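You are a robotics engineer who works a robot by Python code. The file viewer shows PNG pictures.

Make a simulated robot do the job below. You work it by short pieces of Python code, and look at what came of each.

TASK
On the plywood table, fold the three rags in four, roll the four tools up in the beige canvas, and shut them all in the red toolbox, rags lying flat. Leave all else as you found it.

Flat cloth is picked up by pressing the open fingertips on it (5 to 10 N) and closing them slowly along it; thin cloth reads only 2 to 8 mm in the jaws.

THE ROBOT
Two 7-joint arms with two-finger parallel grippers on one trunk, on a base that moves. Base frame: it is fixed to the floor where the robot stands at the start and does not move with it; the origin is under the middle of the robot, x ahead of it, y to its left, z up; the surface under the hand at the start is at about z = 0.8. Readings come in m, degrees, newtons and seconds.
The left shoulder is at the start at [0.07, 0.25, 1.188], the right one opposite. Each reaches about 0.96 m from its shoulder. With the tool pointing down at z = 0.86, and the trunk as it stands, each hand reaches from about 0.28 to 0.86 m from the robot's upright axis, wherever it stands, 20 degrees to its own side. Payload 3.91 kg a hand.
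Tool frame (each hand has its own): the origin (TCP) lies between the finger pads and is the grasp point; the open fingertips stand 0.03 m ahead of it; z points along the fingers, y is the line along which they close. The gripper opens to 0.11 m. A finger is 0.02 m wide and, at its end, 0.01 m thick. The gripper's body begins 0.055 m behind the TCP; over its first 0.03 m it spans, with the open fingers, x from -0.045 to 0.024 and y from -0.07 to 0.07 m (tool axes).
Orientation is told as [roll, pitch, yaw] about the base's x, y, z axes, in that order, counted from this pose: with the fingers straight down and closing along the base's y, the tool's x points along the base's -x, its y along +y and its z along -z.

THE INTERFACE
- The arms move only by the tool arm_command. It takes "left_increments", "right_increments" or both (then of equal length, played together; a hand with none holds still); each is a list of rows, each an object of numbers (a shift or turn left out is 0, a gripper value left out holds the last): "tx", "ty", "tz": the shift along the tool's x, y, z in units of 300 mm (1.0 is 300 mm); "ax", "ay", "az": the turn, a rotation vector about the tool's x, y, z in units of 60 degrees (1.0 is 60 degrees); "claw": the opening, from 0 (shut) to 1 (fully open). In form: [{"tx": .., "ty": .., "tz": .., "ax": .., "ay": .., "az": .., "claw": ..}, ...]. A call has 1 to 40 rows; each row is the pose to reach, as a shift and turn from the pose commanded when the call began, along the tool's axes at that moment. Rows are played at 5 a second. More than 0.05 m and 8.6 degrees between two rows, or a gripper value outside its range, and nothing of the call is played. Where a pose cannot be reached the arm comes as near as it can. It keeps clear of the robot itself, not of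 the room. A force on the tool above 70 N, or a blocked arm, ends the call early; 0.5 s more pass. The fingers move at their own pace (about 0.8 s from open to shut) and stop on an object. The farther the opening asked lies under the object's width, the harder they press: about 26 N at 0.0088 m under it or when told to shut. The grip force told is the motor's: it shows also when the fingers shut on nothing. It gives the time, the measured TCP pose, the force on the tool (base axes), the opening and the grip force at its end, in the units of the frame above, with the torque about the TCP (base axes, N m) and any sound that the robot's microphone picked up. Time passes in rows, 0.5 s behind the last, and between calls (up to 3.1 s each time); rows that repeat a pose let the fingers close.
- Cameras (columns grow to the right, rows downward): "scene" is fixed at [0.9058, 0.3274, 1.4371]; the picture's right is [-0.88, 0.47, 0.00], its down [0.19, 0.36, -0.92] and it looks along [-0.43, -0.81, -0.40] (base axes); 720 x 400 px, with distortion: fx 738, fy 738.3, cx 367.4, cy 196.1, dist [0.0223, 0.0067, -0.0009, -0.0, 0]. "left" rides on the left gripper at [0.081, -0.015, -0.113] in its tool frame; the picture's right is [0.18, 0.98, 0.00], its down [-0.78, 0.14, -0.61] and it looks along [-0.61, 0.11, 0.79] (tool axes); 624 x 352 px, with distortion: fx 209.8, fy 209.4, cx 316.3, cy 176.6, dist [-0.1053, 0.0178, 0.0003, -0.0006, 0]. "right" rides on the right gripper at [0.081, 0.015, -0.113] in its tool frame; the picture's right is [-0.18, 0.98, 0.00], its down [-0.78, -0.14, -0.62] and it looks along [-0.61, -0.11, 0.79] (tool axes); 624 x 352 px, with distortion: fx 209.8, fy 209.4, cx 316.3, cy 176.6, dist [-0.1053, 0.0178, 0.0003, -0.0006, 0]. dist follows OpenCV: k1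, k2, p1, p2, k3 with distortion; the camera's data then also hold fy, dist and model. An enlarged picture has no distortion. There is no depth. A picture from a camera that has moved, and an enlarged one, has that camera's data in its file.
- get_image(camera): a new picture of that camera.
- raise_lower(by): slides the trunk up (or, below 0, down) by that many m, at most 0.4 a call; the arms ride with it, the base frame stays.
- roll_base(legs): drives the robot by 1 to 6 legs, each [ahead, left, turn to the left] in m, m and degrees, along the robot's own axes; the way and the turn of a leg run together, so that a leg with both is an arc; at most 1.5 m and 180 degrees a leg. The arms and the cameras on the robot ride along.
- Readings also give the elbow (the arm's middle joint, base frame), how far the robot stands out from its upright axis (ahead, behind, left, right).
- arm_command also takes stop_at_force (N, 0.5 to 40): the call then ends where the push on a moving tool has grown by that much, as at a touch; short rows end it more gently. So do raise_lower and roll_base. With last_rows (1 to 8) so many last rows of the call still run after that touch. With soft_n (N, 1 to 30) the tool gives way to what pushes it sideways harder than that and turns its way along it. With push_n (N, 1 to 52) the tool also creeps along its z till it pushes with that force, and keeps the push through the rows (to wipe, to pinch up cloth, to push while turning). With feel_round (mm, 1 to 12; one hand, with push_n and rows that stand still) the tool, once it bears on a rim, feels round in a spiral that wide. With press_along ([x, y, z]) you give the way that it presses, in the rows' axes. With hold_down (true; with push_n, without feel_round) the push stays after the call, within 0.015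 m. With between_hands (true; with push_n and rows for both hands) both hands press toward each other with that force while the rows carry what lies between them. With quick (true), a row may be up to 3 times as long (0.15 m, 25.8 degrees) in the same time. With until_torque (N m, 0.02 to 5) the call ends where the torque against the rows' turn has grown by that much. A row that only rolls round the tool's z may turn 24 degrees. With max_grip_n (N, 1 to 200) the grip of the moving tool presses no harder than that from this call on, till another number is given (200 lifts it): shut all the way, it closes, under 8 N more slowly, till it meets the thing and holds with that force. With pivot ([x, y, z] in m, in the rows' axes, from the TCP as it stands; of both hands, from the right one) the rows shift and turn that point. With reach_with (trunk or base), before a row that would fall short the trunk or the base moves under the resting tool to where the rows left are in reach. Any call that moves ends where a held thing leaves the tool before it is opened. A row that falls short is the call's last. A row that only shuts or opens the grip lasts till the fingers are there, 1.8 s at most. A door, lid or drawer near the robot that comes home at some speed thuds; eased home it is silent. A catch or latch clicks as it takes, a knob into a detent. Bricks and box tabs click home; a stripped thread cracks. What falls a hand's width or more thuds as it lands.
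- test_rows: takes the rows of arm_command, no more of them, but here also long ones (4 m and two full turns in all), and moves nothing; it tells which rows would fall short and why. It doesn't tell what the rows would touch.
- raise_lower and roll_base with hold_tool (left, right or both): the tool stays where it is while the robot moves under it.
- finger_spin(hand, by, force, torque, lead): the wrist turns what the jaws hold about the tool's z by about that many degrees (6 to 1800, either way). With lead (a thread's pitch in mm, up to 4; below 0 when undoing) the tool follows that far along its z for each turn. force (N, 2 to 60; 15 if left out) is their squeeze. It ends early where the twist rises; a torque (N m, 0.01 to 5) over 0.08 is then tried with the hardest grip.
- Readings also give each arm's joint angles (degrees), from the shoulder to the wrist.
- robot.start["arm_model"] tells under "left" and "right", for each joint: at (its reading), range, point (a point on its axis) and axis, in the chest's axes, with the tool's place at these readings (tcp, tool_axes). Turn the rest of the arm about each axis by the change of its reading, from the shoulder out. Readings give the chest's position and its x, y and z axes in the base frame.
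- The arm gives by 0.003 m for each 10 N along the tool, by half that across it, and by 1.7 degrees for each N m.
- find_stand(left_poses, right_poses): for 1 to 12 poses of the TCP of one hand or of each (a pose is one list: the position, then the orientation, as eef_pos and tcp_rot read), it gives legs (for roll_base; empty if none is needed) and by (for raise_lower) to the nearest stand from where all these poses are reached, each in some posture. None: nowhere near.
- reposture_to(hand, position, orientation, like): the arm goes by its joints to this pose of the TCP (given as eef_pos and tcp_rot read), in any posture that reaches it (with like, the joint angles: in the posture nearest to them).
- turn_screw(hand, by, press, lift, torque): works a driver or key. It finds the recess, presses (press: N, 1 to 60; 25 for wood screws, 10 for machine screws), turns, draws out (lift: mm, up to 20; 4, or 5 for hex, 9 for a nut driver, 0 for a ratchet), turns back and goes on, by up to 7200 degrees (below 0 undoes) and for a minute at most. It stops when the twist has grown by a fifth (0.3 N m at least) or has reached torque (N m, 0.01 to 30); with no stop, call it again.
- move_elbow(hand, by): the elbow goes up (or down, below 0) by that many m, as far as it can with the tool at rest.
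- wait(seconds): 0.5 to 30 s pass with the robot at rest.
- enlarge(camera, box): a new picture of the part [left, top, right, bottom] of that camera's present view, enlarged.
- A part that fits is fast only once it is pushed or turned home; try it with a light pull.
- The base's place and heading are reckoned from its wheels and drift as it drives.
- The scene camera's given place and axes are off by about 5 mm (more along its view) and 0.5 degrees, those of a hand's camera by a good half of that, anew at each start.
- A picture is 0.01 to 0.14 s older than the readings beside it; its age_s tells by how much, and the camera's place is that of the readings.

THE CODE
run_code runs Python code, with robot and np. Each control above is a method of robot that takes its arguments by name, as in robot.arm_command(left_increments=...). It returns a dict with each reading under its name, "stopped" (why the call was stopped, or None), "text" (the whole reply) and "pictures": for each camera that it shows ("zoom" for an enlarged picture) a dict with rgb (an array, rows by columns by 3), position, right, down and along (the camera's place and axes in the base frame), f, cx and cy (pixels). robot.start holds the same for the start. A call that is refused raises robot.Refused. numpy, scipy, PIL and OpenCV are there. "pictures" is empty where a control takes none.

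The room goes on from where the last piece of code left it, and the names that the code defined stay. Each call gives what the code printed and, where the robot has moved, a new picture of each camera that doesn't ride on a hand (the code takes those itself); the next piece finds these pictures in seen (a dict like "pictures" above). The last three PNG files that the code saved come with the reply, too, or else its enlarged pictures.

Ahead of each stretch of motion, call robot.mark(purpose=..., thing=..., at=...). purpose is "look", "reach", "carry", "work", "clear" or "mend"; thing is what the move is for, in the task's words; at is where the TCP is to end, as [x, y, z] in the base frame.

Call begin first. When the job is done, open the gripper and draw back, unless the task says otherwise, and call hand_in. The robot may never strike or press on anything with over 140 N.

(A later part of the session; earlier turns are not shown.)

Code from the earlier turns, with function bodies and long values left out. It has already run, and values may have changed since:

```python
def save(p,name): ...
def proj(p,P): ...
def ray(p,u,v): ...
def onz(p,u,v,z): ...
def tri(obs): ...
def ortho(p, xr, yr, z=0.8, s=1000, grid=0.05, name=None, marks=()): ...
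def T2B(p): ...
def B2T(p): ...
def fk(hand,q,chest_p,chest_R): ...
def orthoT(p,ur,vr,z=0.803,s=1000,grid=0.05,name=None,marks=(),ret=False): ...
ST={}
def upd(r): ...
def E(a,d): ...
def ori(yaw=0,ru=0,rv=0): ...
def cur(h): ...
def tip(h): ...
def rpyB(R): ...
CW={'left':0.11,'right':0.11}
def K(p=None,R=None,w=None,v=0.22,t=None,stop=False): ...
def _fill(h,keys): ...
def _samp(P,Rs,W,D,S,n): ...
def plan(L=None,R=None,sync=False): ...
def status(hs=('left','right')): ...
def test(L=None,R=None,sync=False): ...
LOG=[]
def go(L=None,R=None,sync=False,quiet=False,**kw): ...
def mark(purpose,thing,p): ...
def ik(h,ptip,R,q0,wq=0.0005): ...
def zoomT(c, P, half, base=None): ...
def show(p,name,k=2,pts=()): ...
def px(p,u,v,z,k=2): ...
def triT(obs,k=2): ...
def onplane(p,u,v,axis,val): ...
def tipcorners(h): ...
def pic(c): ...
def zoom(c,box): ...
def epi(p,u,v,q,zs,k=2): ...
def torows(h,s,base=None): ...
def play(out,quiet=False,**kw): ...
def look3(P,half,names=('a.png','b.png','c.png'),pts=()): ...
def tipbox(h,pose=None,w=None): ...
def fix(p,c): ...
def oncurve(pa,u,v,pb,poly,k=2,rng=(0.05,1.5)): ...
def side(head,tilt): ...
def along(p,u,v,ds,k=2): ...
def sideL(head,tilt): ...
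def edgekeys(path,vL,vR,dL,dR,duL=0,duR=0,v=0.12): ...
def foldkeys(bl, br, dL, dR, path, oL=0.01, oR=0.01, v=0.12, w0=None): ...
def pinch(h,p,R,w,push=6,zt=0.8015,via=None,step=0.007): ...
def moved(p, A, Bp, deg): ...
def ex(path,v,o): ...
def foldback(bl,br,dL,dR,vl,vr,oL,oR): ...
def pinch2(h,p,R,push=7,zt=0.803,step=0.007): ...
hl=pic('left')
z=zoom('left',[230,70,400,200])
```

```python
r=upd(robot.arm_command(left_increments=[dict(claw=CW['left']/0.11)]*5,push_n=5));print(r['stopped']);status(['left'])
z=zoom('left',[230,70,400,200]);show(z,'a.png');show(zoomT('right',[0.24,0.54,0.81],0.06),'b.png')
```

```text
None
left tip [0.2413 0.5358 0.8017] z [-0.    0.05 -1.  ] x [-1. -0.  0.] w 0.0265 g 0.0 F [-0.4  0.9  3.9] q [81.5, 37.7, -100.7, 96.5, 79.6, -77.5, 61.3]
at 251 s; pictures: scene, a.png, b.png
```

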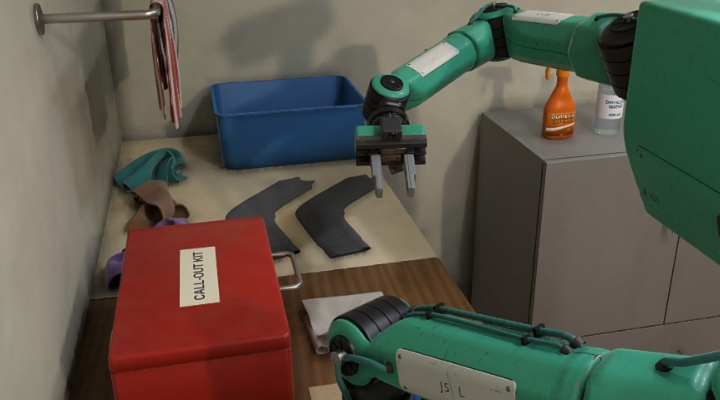

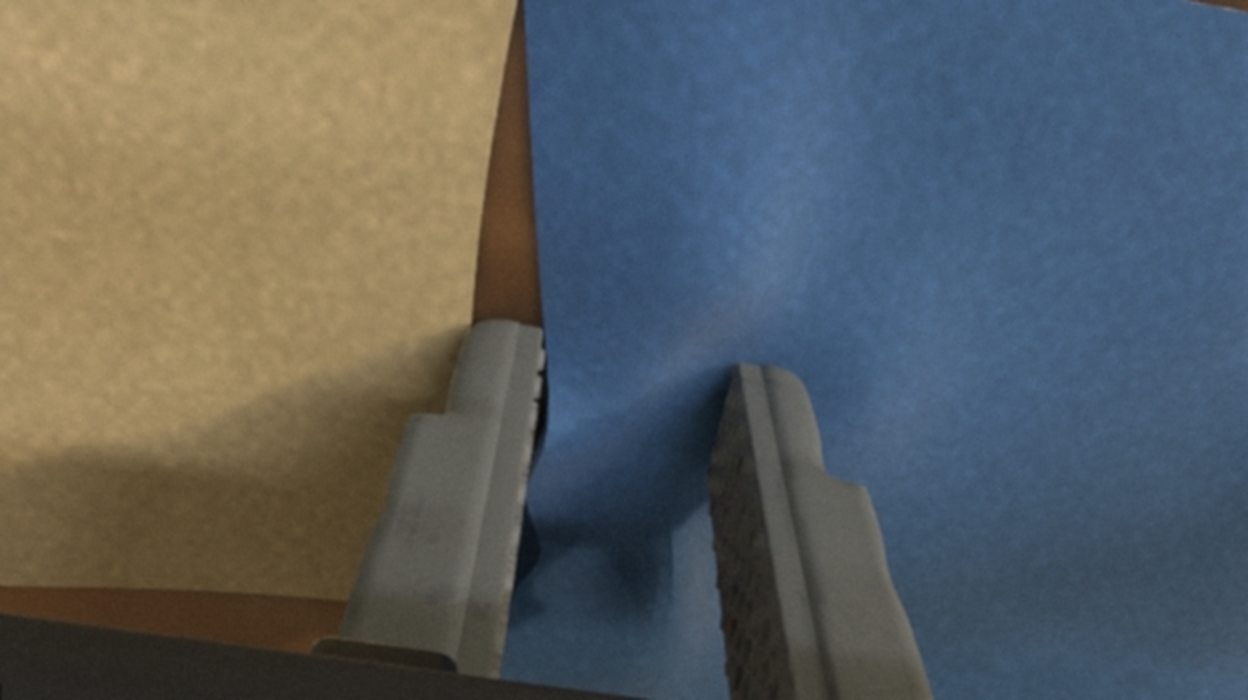

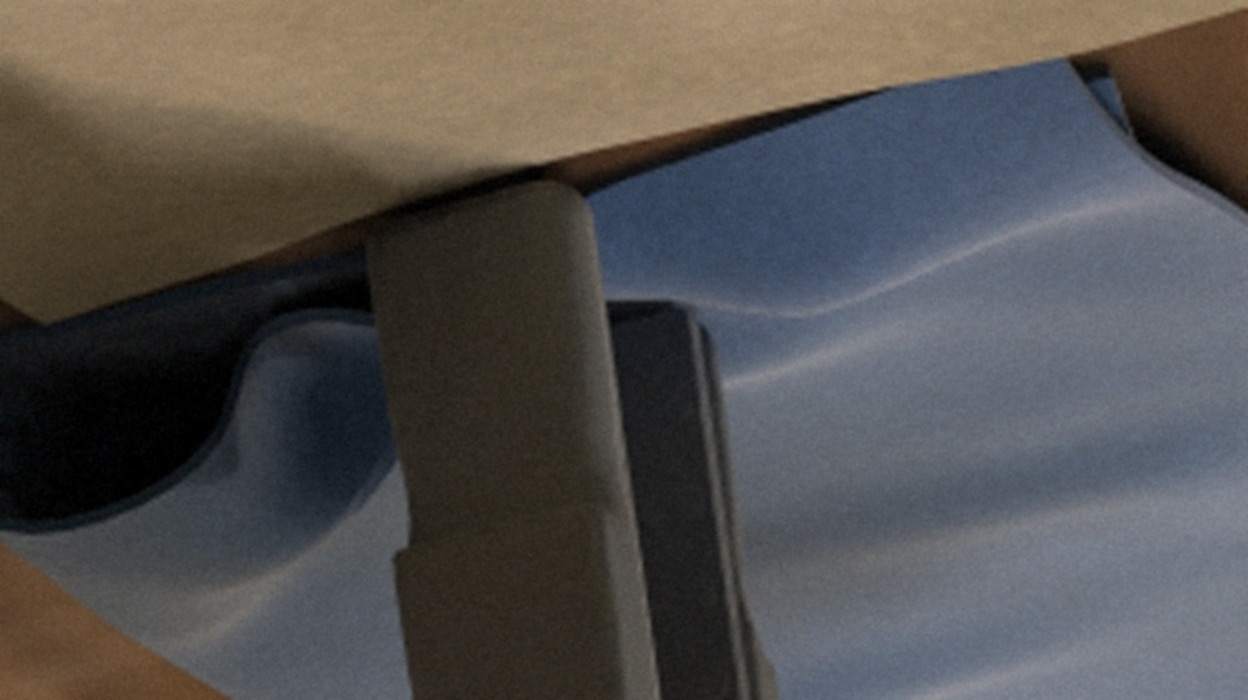

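```python
def scoop(h,sgn_dir,Rf,tilts,ws,push=5):
    # inner finger stays put; the outer one slides in along sgn_dir (unit, table frame)
    t0=tip(h);w0=CW[h];s=[]
    for th,w in zip(tilts,ws):
        s.append((t0+np.array(sgn_dir)*(w0-max(w,0.004))/2,Rf(th),w))
    return play({h:s},push_n=push)
scoop('left',[0,1,0],lambda th:ori(0,th),[4.5,5,5,5.5,6,7,8,8,8,8],[0.027,0.027,0.023,0.019,0.0155,0.012,0,0,0,0],push=6)
z=zoom('left',[230,70,400,200]);show(z,'a.png');show(zoomT('right',[0.24,0.54,0.81],0.06),'b.png')
```

```text
t 253.3 rows 10
left tip [0.241  0.5468 0.8014] z [-0.    0.14 -0.99] x [-1.  0.  0.] w 0.0022 g 25.9 F [-0.3 -1.3  5.7] q [82.3, 36.6, -102.2, 96.1, 78.0, -81.1, 62.4]
at 253 s; pictures: scene, a.png, b.png
```

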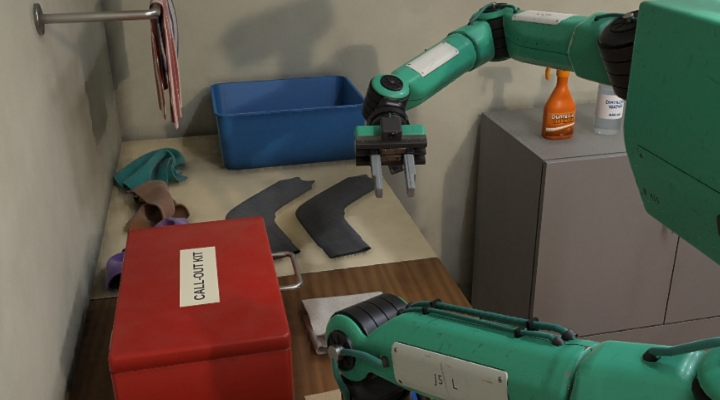

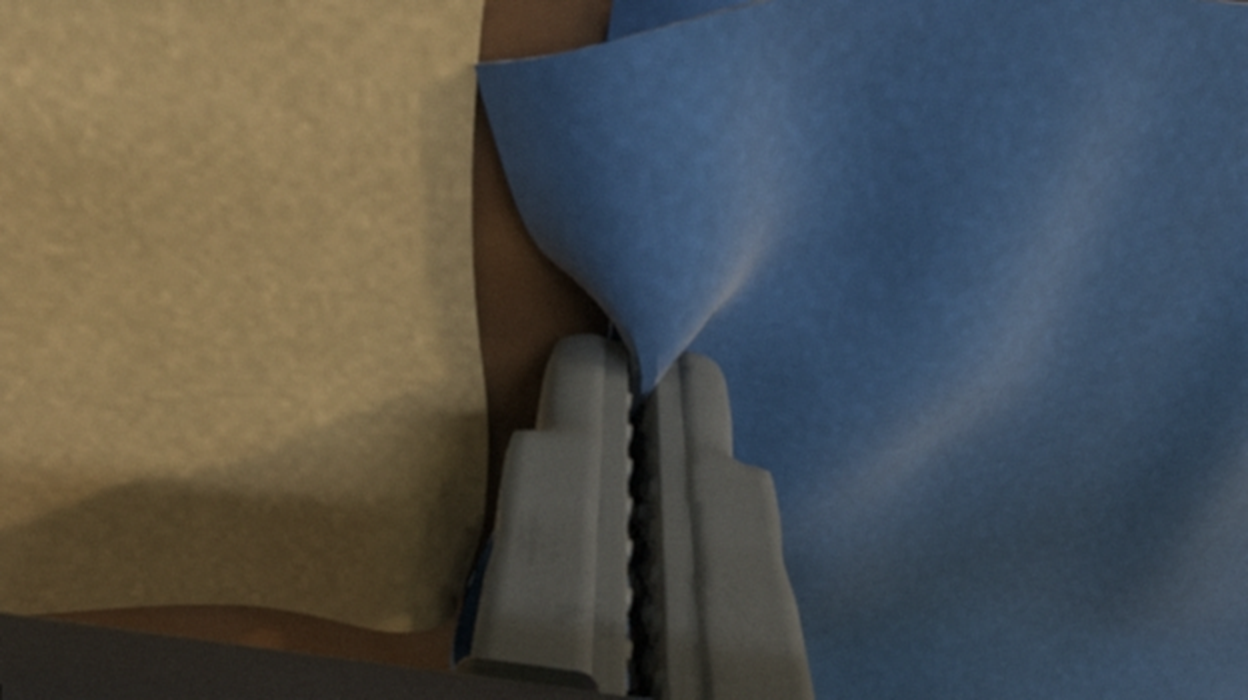

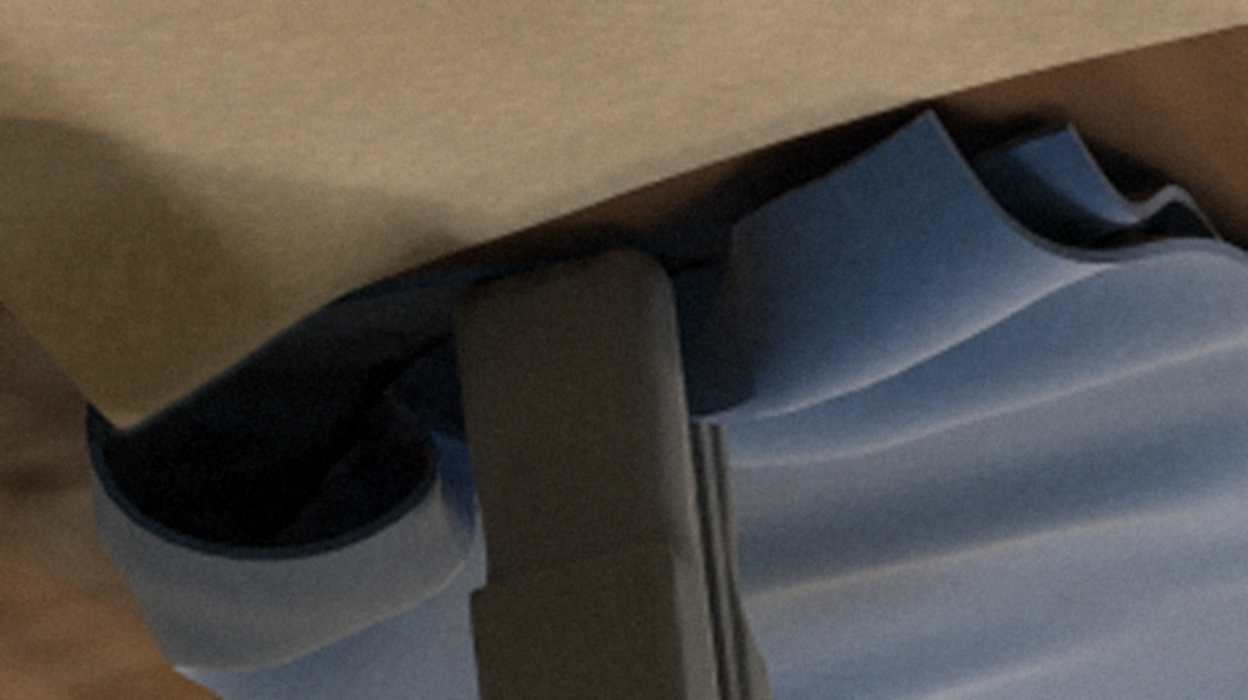

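```python
print(LOG[-1][:400])
go(L=[K([0.241,0.546,0.815],t=0.4),K([0.241,0.546,0.838],ori(0,4),v=0.08)])
z=zoom('left',[200,30,440,200]);show(z,'a.png');show(zoomT('right',[0.24,0.54,0.81],0.07),'b.png')
```

```text
time: 253.3
left_eef_pos: [0.6209, -0.1876, 0.8311]
left_tcp_rot: [8.0, 0.2, -15.3]
left_contact_force: [-0.6, -1.2, 5.7]
left_mean force: [-0.58, -1.27, 5.55]
left_wrist_torque: [-0.08, -0.04, -0.02]
left_width: 0.0022
left_finger_force: 25.9
left_joint angles: [82.3, 36.6, -102.2, 96.1, 78.0, -81.1, 62.4]
left_elbow: [0.512, 0.1299, 1.1252]
right_eef_pos: [0.3857, -0.5796, 1.0103]
right_tcp_rot:
t 254.6 rows 4
left tip [0.2411 0.5475 0.8368] z [ 0.    0.07 -1.  ] x [-1. -0. -0.] w 0.0022 g 25.8 F [-0.2  0.   0. ] q [84.0, 39.5, -99.1, 98.8, 80.9, -81.6, 61.3]
at 255 s; pictures: scene, a.png, b.png
```

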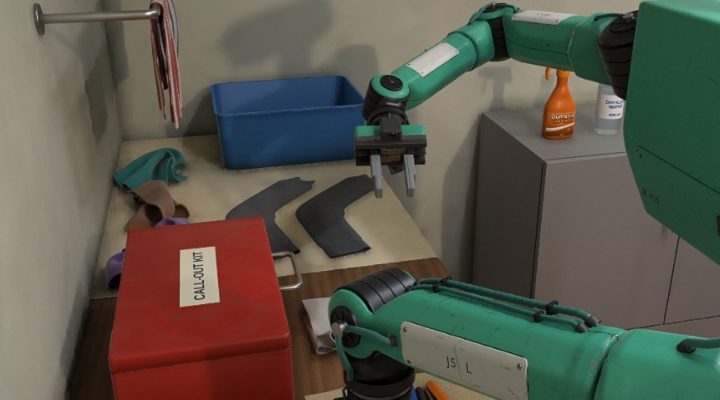

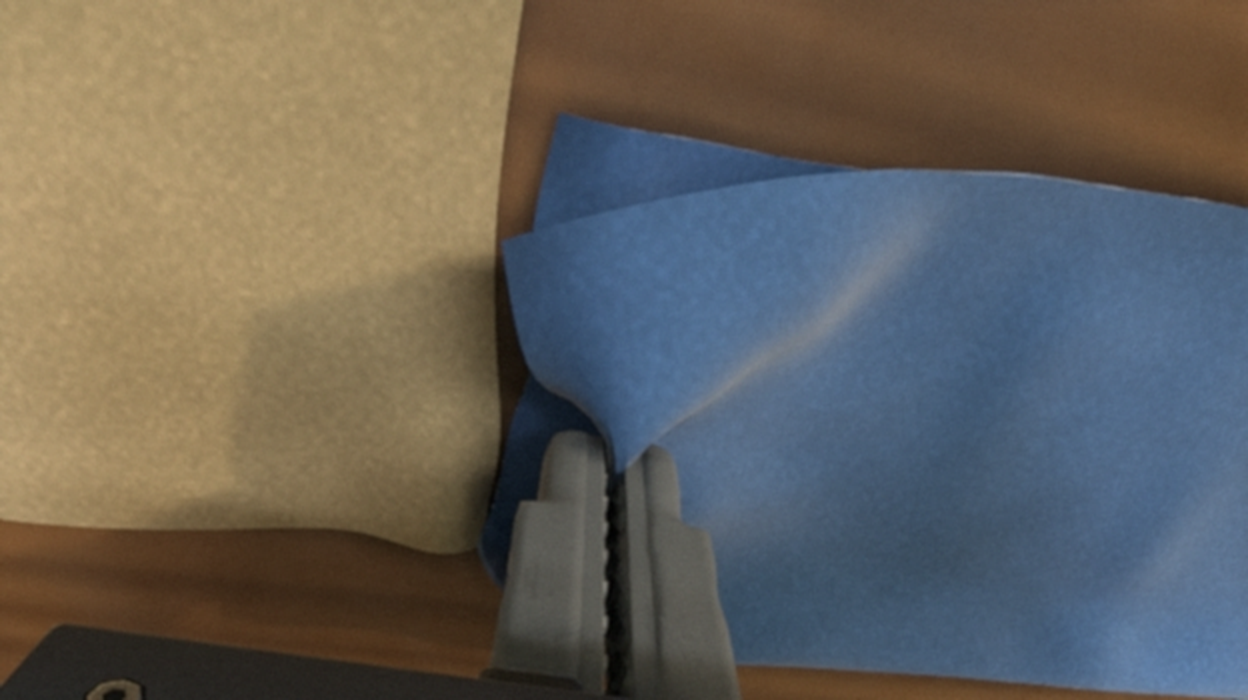

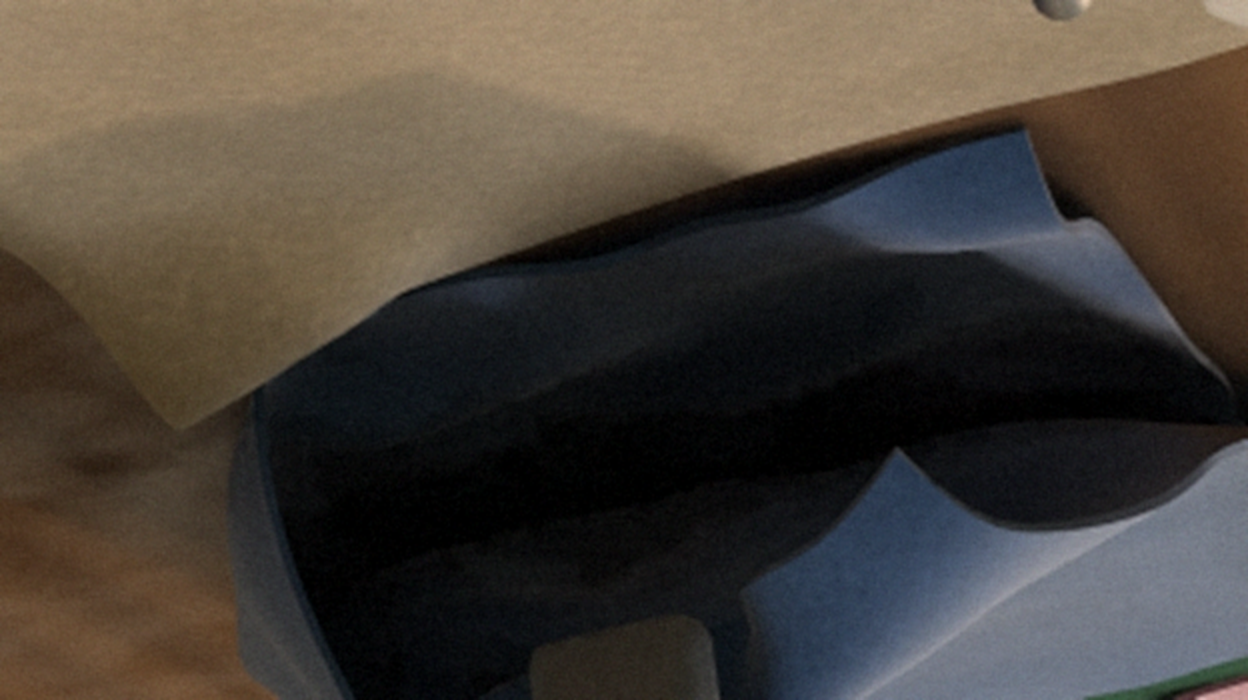

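```python
mark('mend','blue rag, right end',[0.245,0.655,0.803])
go(L=[K([0.239,0.538,0.810],ori(0,6),v=0.07,stop=True),K(w=0.036,t=0.6,stop=True),K([0.24,0.55,0.84],ori(0,2),v=0.12),K([0.245,0.655,0.845],ori(0),w=0.11)])
hl=pic('left');z=zoom('left',[130,20,500,200]);show(z,'a.png')
orthoT([hl,z],(0.14,0.36),(0.48,0.84),s=3300,z=0.803,name='b.png',grid=0.02)
show(zoomT('right',[0.24,0.54,0.81],0.07),'c.png')
```

```text
t 257.8 rows 11
left tip [0.2445 0.6547 0.8446] z [-0. -0. -1.] x [-1. -0.  0.] w 0.11 g 0.1 F [-0.1  0.2  0. ] q [84.0, 53.0, -97.9, 98.5, 84.6, -77.8, 46.8]
at 258 s; pictures: scene, a.png, b.png, c.png
```

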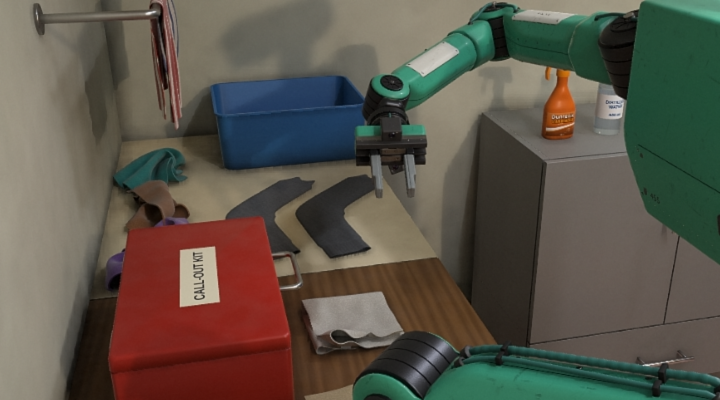

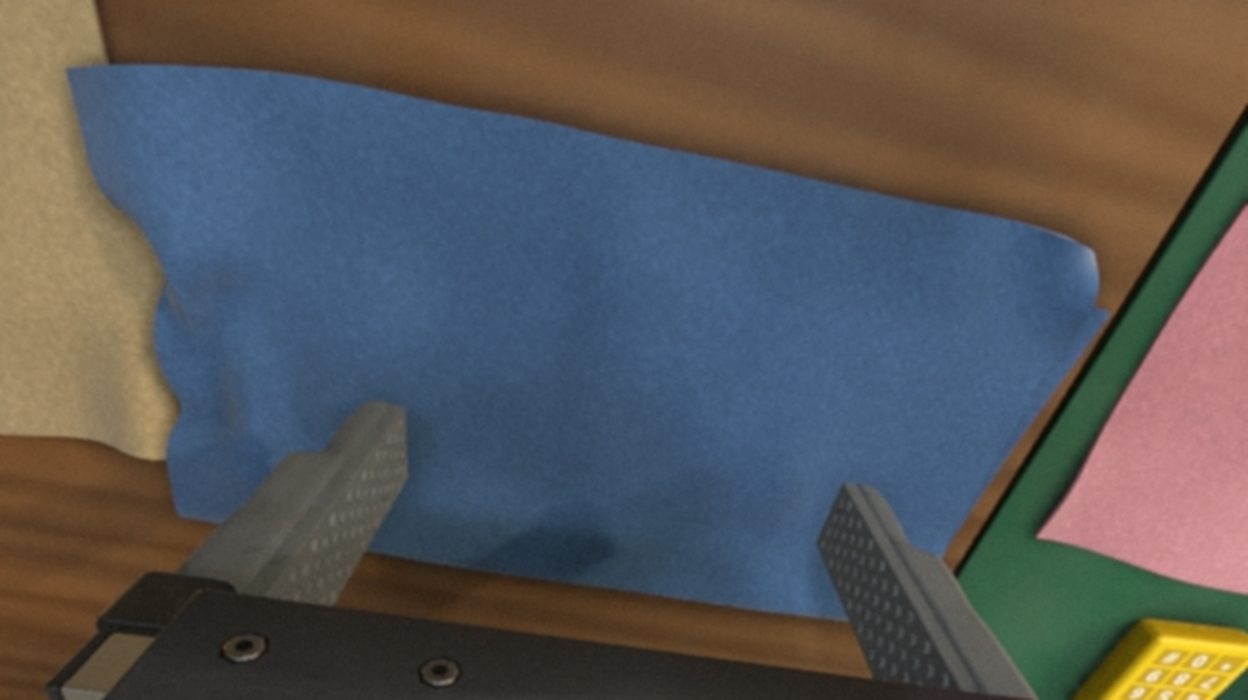

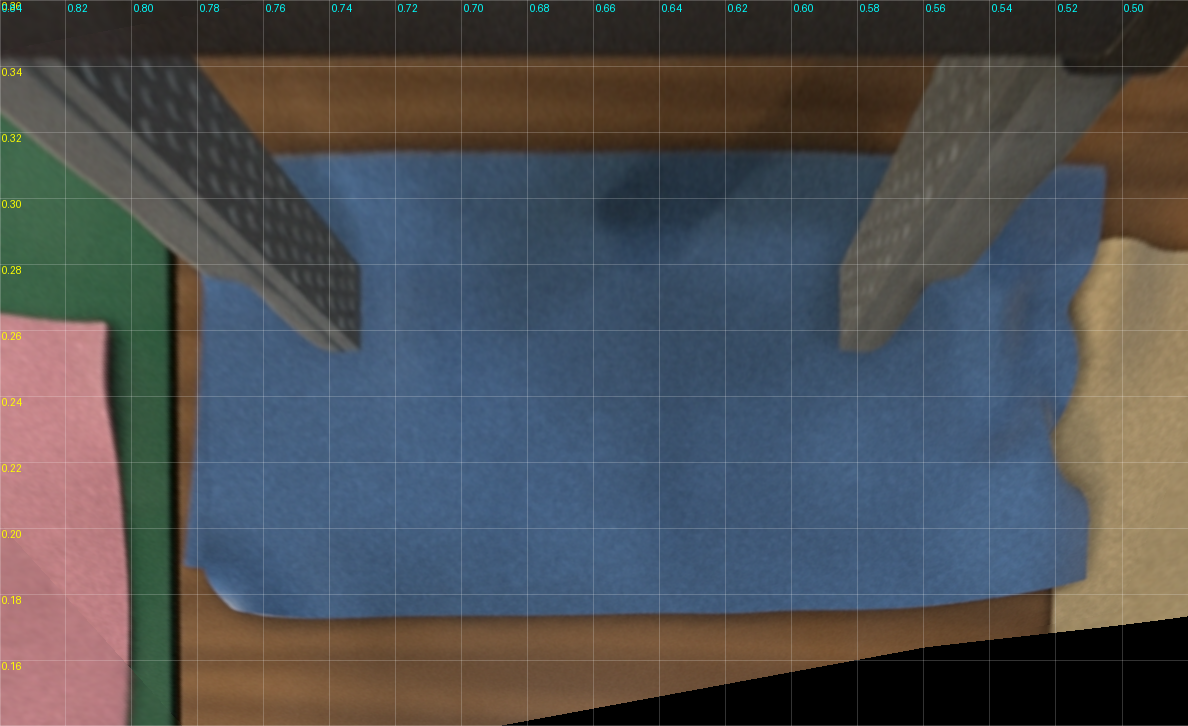

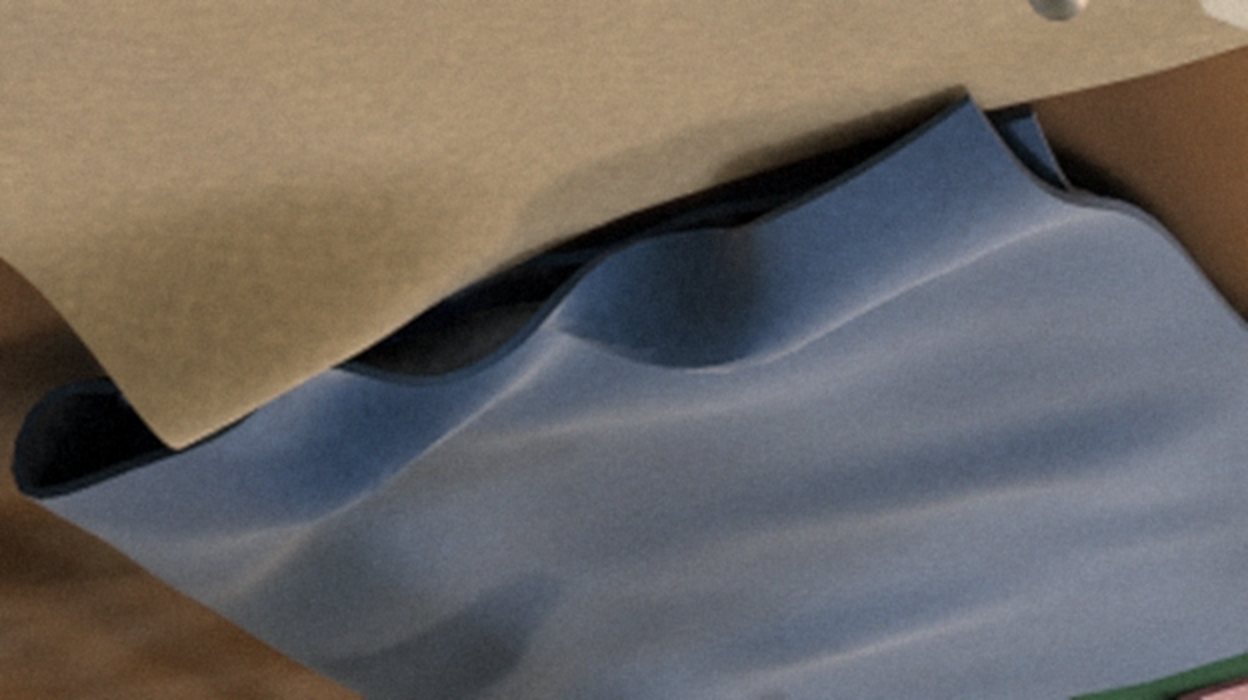

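```python
mark('work','blue rag, slid to the table edge',[0.097,0.716,0.803])
go(L=[K([0.244,0.646,0.813],v=0.12)],quiet=True)
go(L=[K([0.244,0.646,0.796],t=0.8)],stop_at_force=2.5,quiet=True);z0=tip('left')[2];print(z0)
Lk=[K([0.244,0.646,z0],t=0.4),K([0.29,0.657,z0],ori(-4),v=0.1),K([0.308,0.667,z0],ori(-26),v=0.1),K([0.275,0.677,z0],ori(-55),v=0.1),K([0.18,0.70,z0],ori(-81),v=0.12),K([0.097,0.716,z0],ori(-90),v=0.1)]
test(L=Lk)
go(L=Lk,push_n=7)
hl=pic('left');show(hl,'a.png')
orthoT([hl],(-0.08,0.3),(0.55,0.85),s=2500,z=0.803,name='b.png',grid=0.02)
```

```text
STOPPED: stopped in row 4 (left hand): the force on the tool changed by as much as was asked; the commanded pose now lies on the row's line, as far along as th
0.8016004569245522
24 rows: every row is in reach
t 265.1 rows 24
left tip [0.0982 0.7157 0.8018] z [ 0.01  0.   -1.  ] x [0. 1. 0.] w 0.11 g 0.2 F [2.3 0.2 8.8] q [75.0, 72.8, -98.3, 120.3, 73.8, -72.7, -39.3]
at 265 s; pictures: scene, a.png, b.png
```

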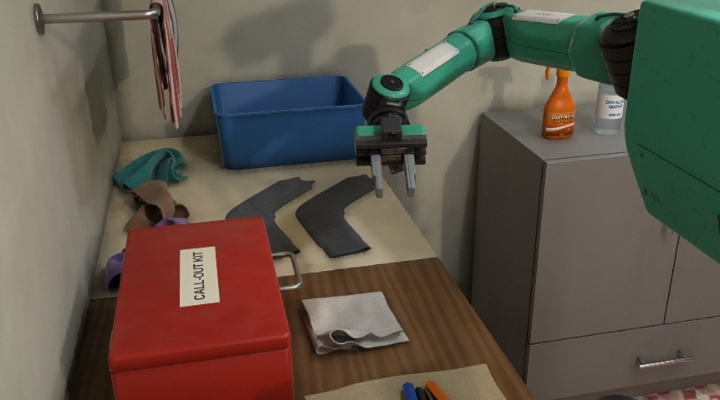

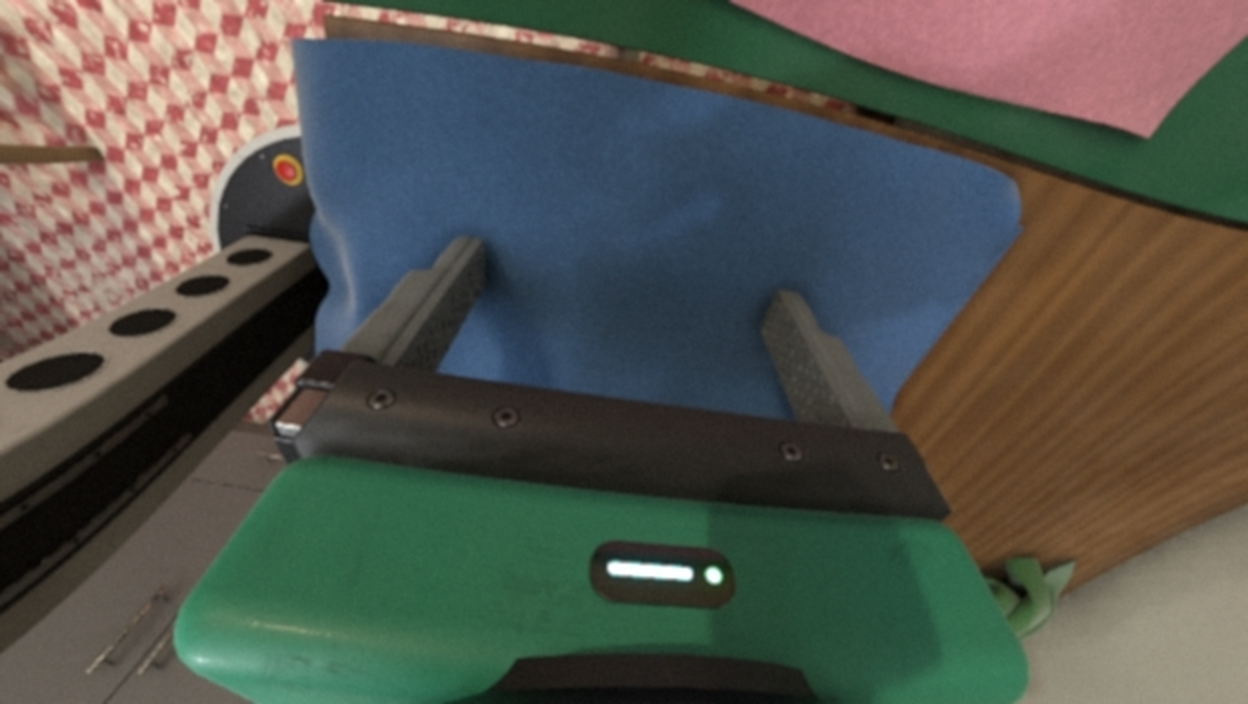

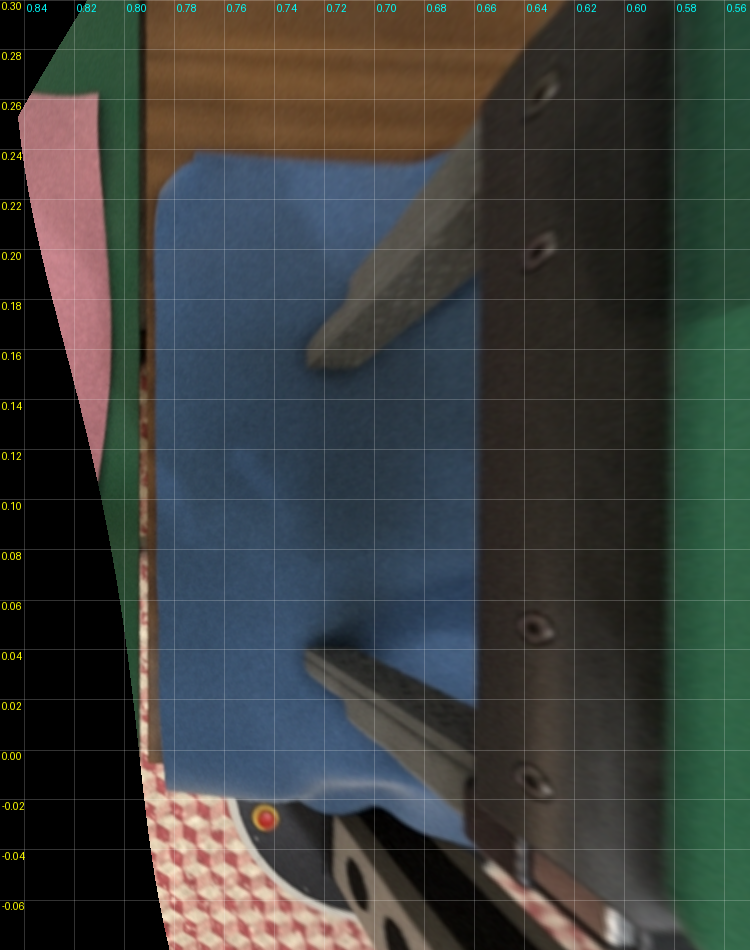

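```python
def tl_(th,yaw=0,base=None): return E('z',yaw)@E('y',-th)@(ori(-90) if base is None else base)
Lk=[K([0.095,0.716,0.83],t=0.4),K([0.02,0.722,0.865],tl_(25),w=0.07),K([-0.045,0.728,0.84],tl_(55),w=0.05),K([-0.06,0.728,0.805],tl_(68),v=0.1)]
test(L=Lk)
test(L=Lk+[K([-0.01,0.728,0.798],tl_(68)),K([0.02,0.728,0.88],tl_(40)),K([0.11,0.728,0.91],tl_(-5)),K([0.21,0.728,0.82],tl_(-45))])
print(ik('left',[-0.06,0.728,0.805],tl_(68),ST['left_joint angles']),ik('left',[0.21,0.728,0.82],tl_(-45),ST['left_joint angles']))
```

```text
13 rows: left hand would fall short: row 6, 7, 8, 9, 10, 11, 12, 13 (row 6: joint 4 at its end (1 is at the shoulder); short by 0.014 m and 4.0 degrees; another posture of the arm reaches the last pose; with reach_with the robot looks for a place from which the rows are in reach)
33 rows: left hand would fall short: row 6, 7, 8, 9, 10, 11, 12, 13, 14, 15, 16, 17, 18, 19, 20, 21 (row 6: joint 4 at its end (1 is at the shoulder); short by 0.011 m and 3.0 degrees; another posture of the arm reaches the last pose; with reach_with the robot looks for a place from which the rows are in reach)
(array([  42.3,   87. , -130.4,  138.1,  -69.6,  -76.7,   37.6]), np.float64(0.0001), array([-0.262,  1.   ,  1.139])) (array([  74.5,   39.8,  -93.4,   60.1,  102.8, -114.5,  -67.1]), np.float64(0.0001), array([0.031, 0.84 , 1.088]))
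at 265 s; pictures: scene
```

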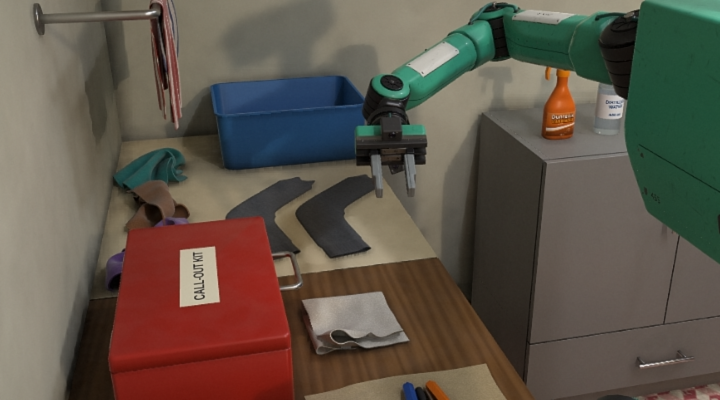

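```python
mark('reach','blue rag, overhanging end',[-0.06,0.728,0.805])
r=upd(robot.raise_lower(by=0.09));print(r['stopped']);status()
Lk=[K([0.02,0.722,0.875],tl_(25),w=0.07),K([-0.045,0.728,0.84],tl_(52),w=0.05),K([-0.058,0.728,0.805],tl_(66),v=0.1)]
test(L=Lk)
test(L=Lk+[K([-0.01,0.728,0.798],tl_(66)),K([0.02,0.728,0.88],tl_(40)),K([0.11,0.728,0.91],tl_(-5)),K([0.21,0.728,0.82],tl_(-45))])
hl=pic('left');orthoT([hl,zoom('left',[130,0,500,200])],(-0.08,0.3),(0.55,0.85),s=2500,z=0.803,name='b.png',grid=0.02)
```

```text
None
left tip [0.0969 0.7168 0.8872] z [-0.  0. -1.] x [-0.  1.  0.] w 0.11 g 0.1 F [-0.1  0.2  0.1] q [74.1, 72.7, -98.1, 120.1, 73.4, -72.5, -39.3]
right tip [0.1227 0.1314 1.0885] z [ 0.17  0.91 -0.37] x [-0.06 -0.37 -0.93] w 0.0365 g 0.1 F [-0.3 -0.3  0.3] q [61.4, 80.6, -74.5, 121.3, 145.4, -40.0, -77.1]
11 rows: every row is in reach
30 rows: every row is in reach
at 267 s; pictures: scene, b.png
```

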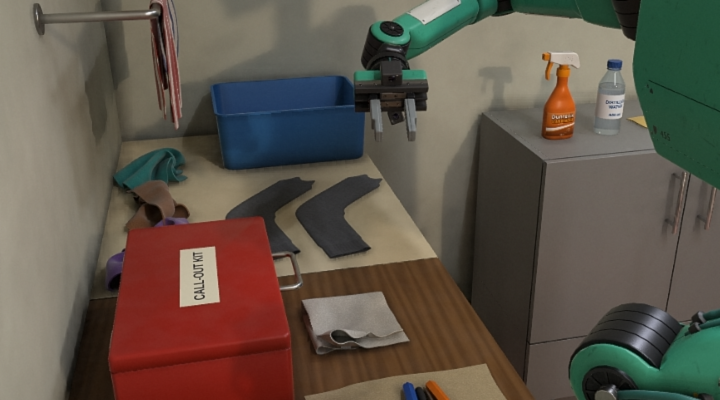

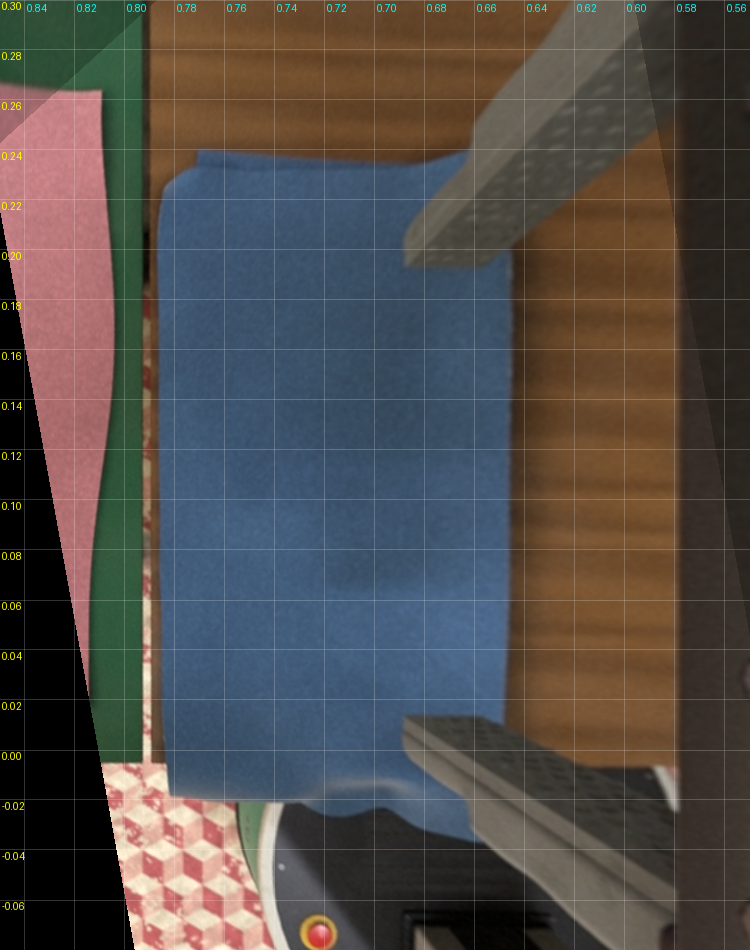

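```python
import inspect
status()
ps=pic('scene'); pl=pic('left'); pr=pic('right')
show(ps,'a_scene.png'); show(pl,'a_left.png'); show(pr,'a_right.png')
```

```text
left tip [0.0969 0.7168 0.8872] z [-0.  0. -1.] x [-0.  1.  0.] w 0.11 g 0.1 F [-0.1  0.2  0.1] q [74.1, 72.7, -98.1, 120.1, 73.4, -72.5, -39.3]
right tip [0.1227 0.1314 1.0885] z [ 0.17  0.91 -0.37] x [-0.06 -0.37 -0.93] w 0.0365 g 0.1 F [-0.3 -0.3  0.3] q [61.4, 80.6, -74.5, 121.3, 145.4, -40.0, -77.1]
at 267 s; pictures: a_scene.png, a_left.png, a_right.png
```

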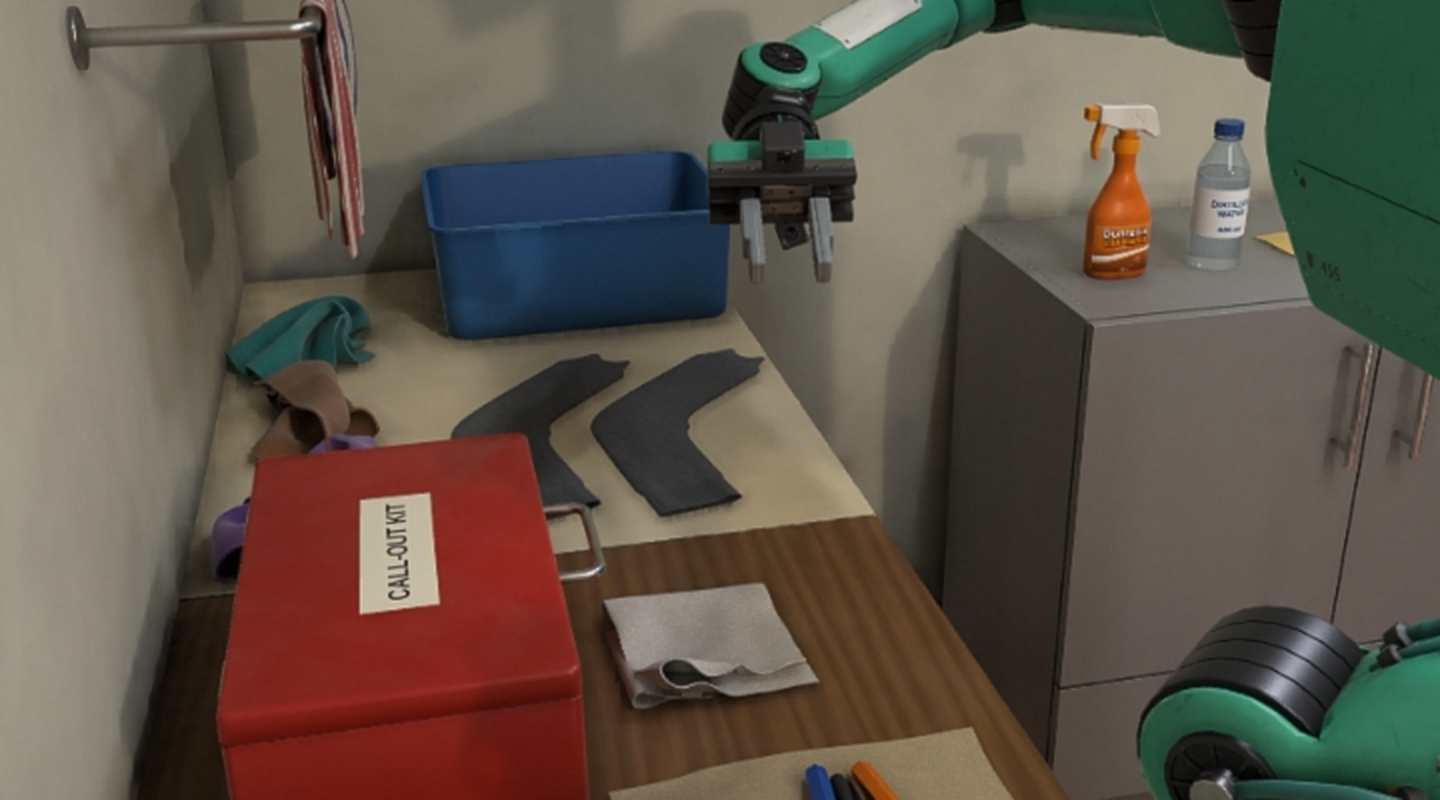

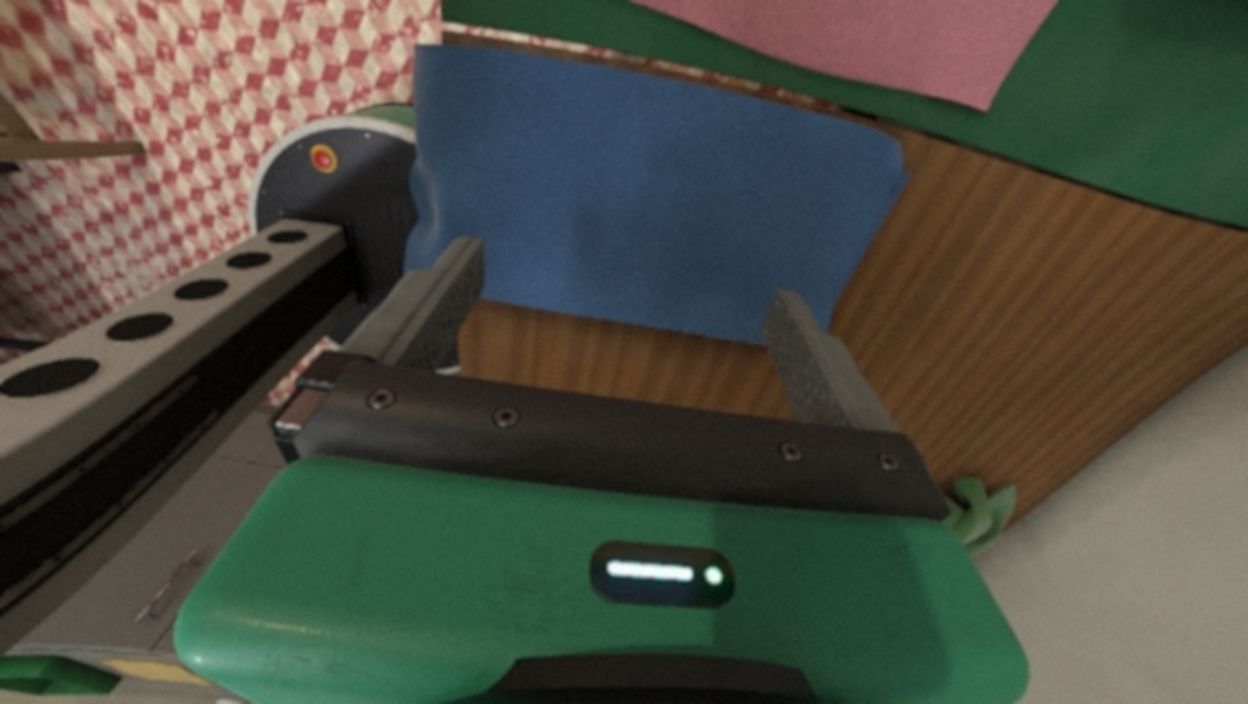

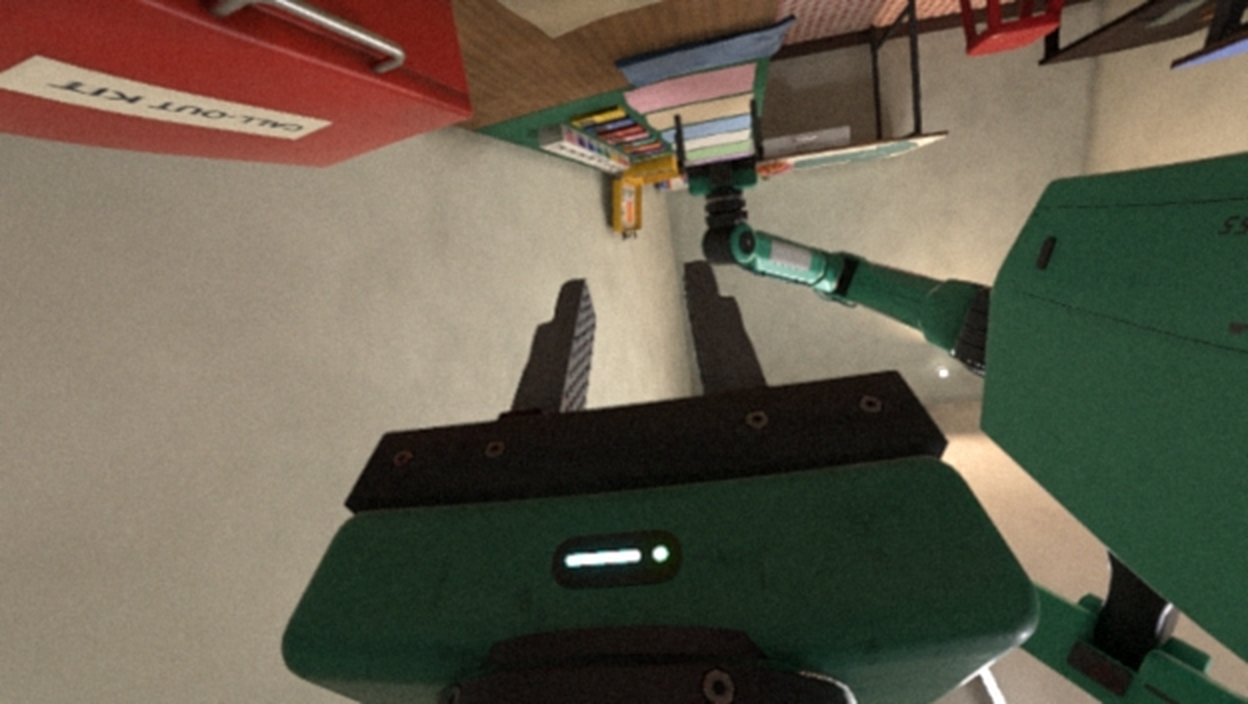

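```python
mark('reach','blue rag',[-0.01,0.728,0.798])
print(Lk)
test(L=Lk)
r=go(L=Lk)
pl=pic('left'); show(pl,'a.png')
zl=zoomT('left',[-0.01,0.72,0.8],0.09); show(zl,'b.png')
zr=zoomT('right',[-0.01,0.72,0.8],0.09); show(zr,'c.png')
```

```text
[{'p': [0.02, 0.722, 0.875], 'R': array([[-0.    ,  0.9063,  0.4226],
       [ 1.    ,  0.    ,  0.    ],
       [-0.    ,  0.4226, -0.9063]]), 'w': 0.07, 'v': 0.22, 't': None, 'stop': False}, {'p': [-0.045, 0.728, 0.84], 'R': array([[-0.    ,  0.6157,  0.788 ],
       [ 1.    ,  0.    ,  0.    ],
       [-0.    ,  0.788 , -0.6157]]), 'w': 0.05, 'v': 0.22, 't': None, 'stop': False}, {'p': [-0.058, 0.728, 0.805], 'R': array([[-0.    ,  0.4067,  0.9135],
       [ 1.    ,  0.    ,  0.    ],
       [-0.    ,  0.9135, -0.4067]]), 'w': None, 'v': 0.1, 't': None, 'stop': False}]
11 rows: every row is in reach
t 269.8 rows 11
left tip [-0.0587  0.7282  0.8057] z [ 0.91  0.   -0.4 ] x [-0.  1.  0.] w 0.0532 g 0.1 F [ 0.8 -1.4 -0.1] q [32.3, 75.3, -123.6, 124.8, -67.2, -80.3, 42.6]
at 270 s; pictures: scene, a.png, b.png, c.png
```

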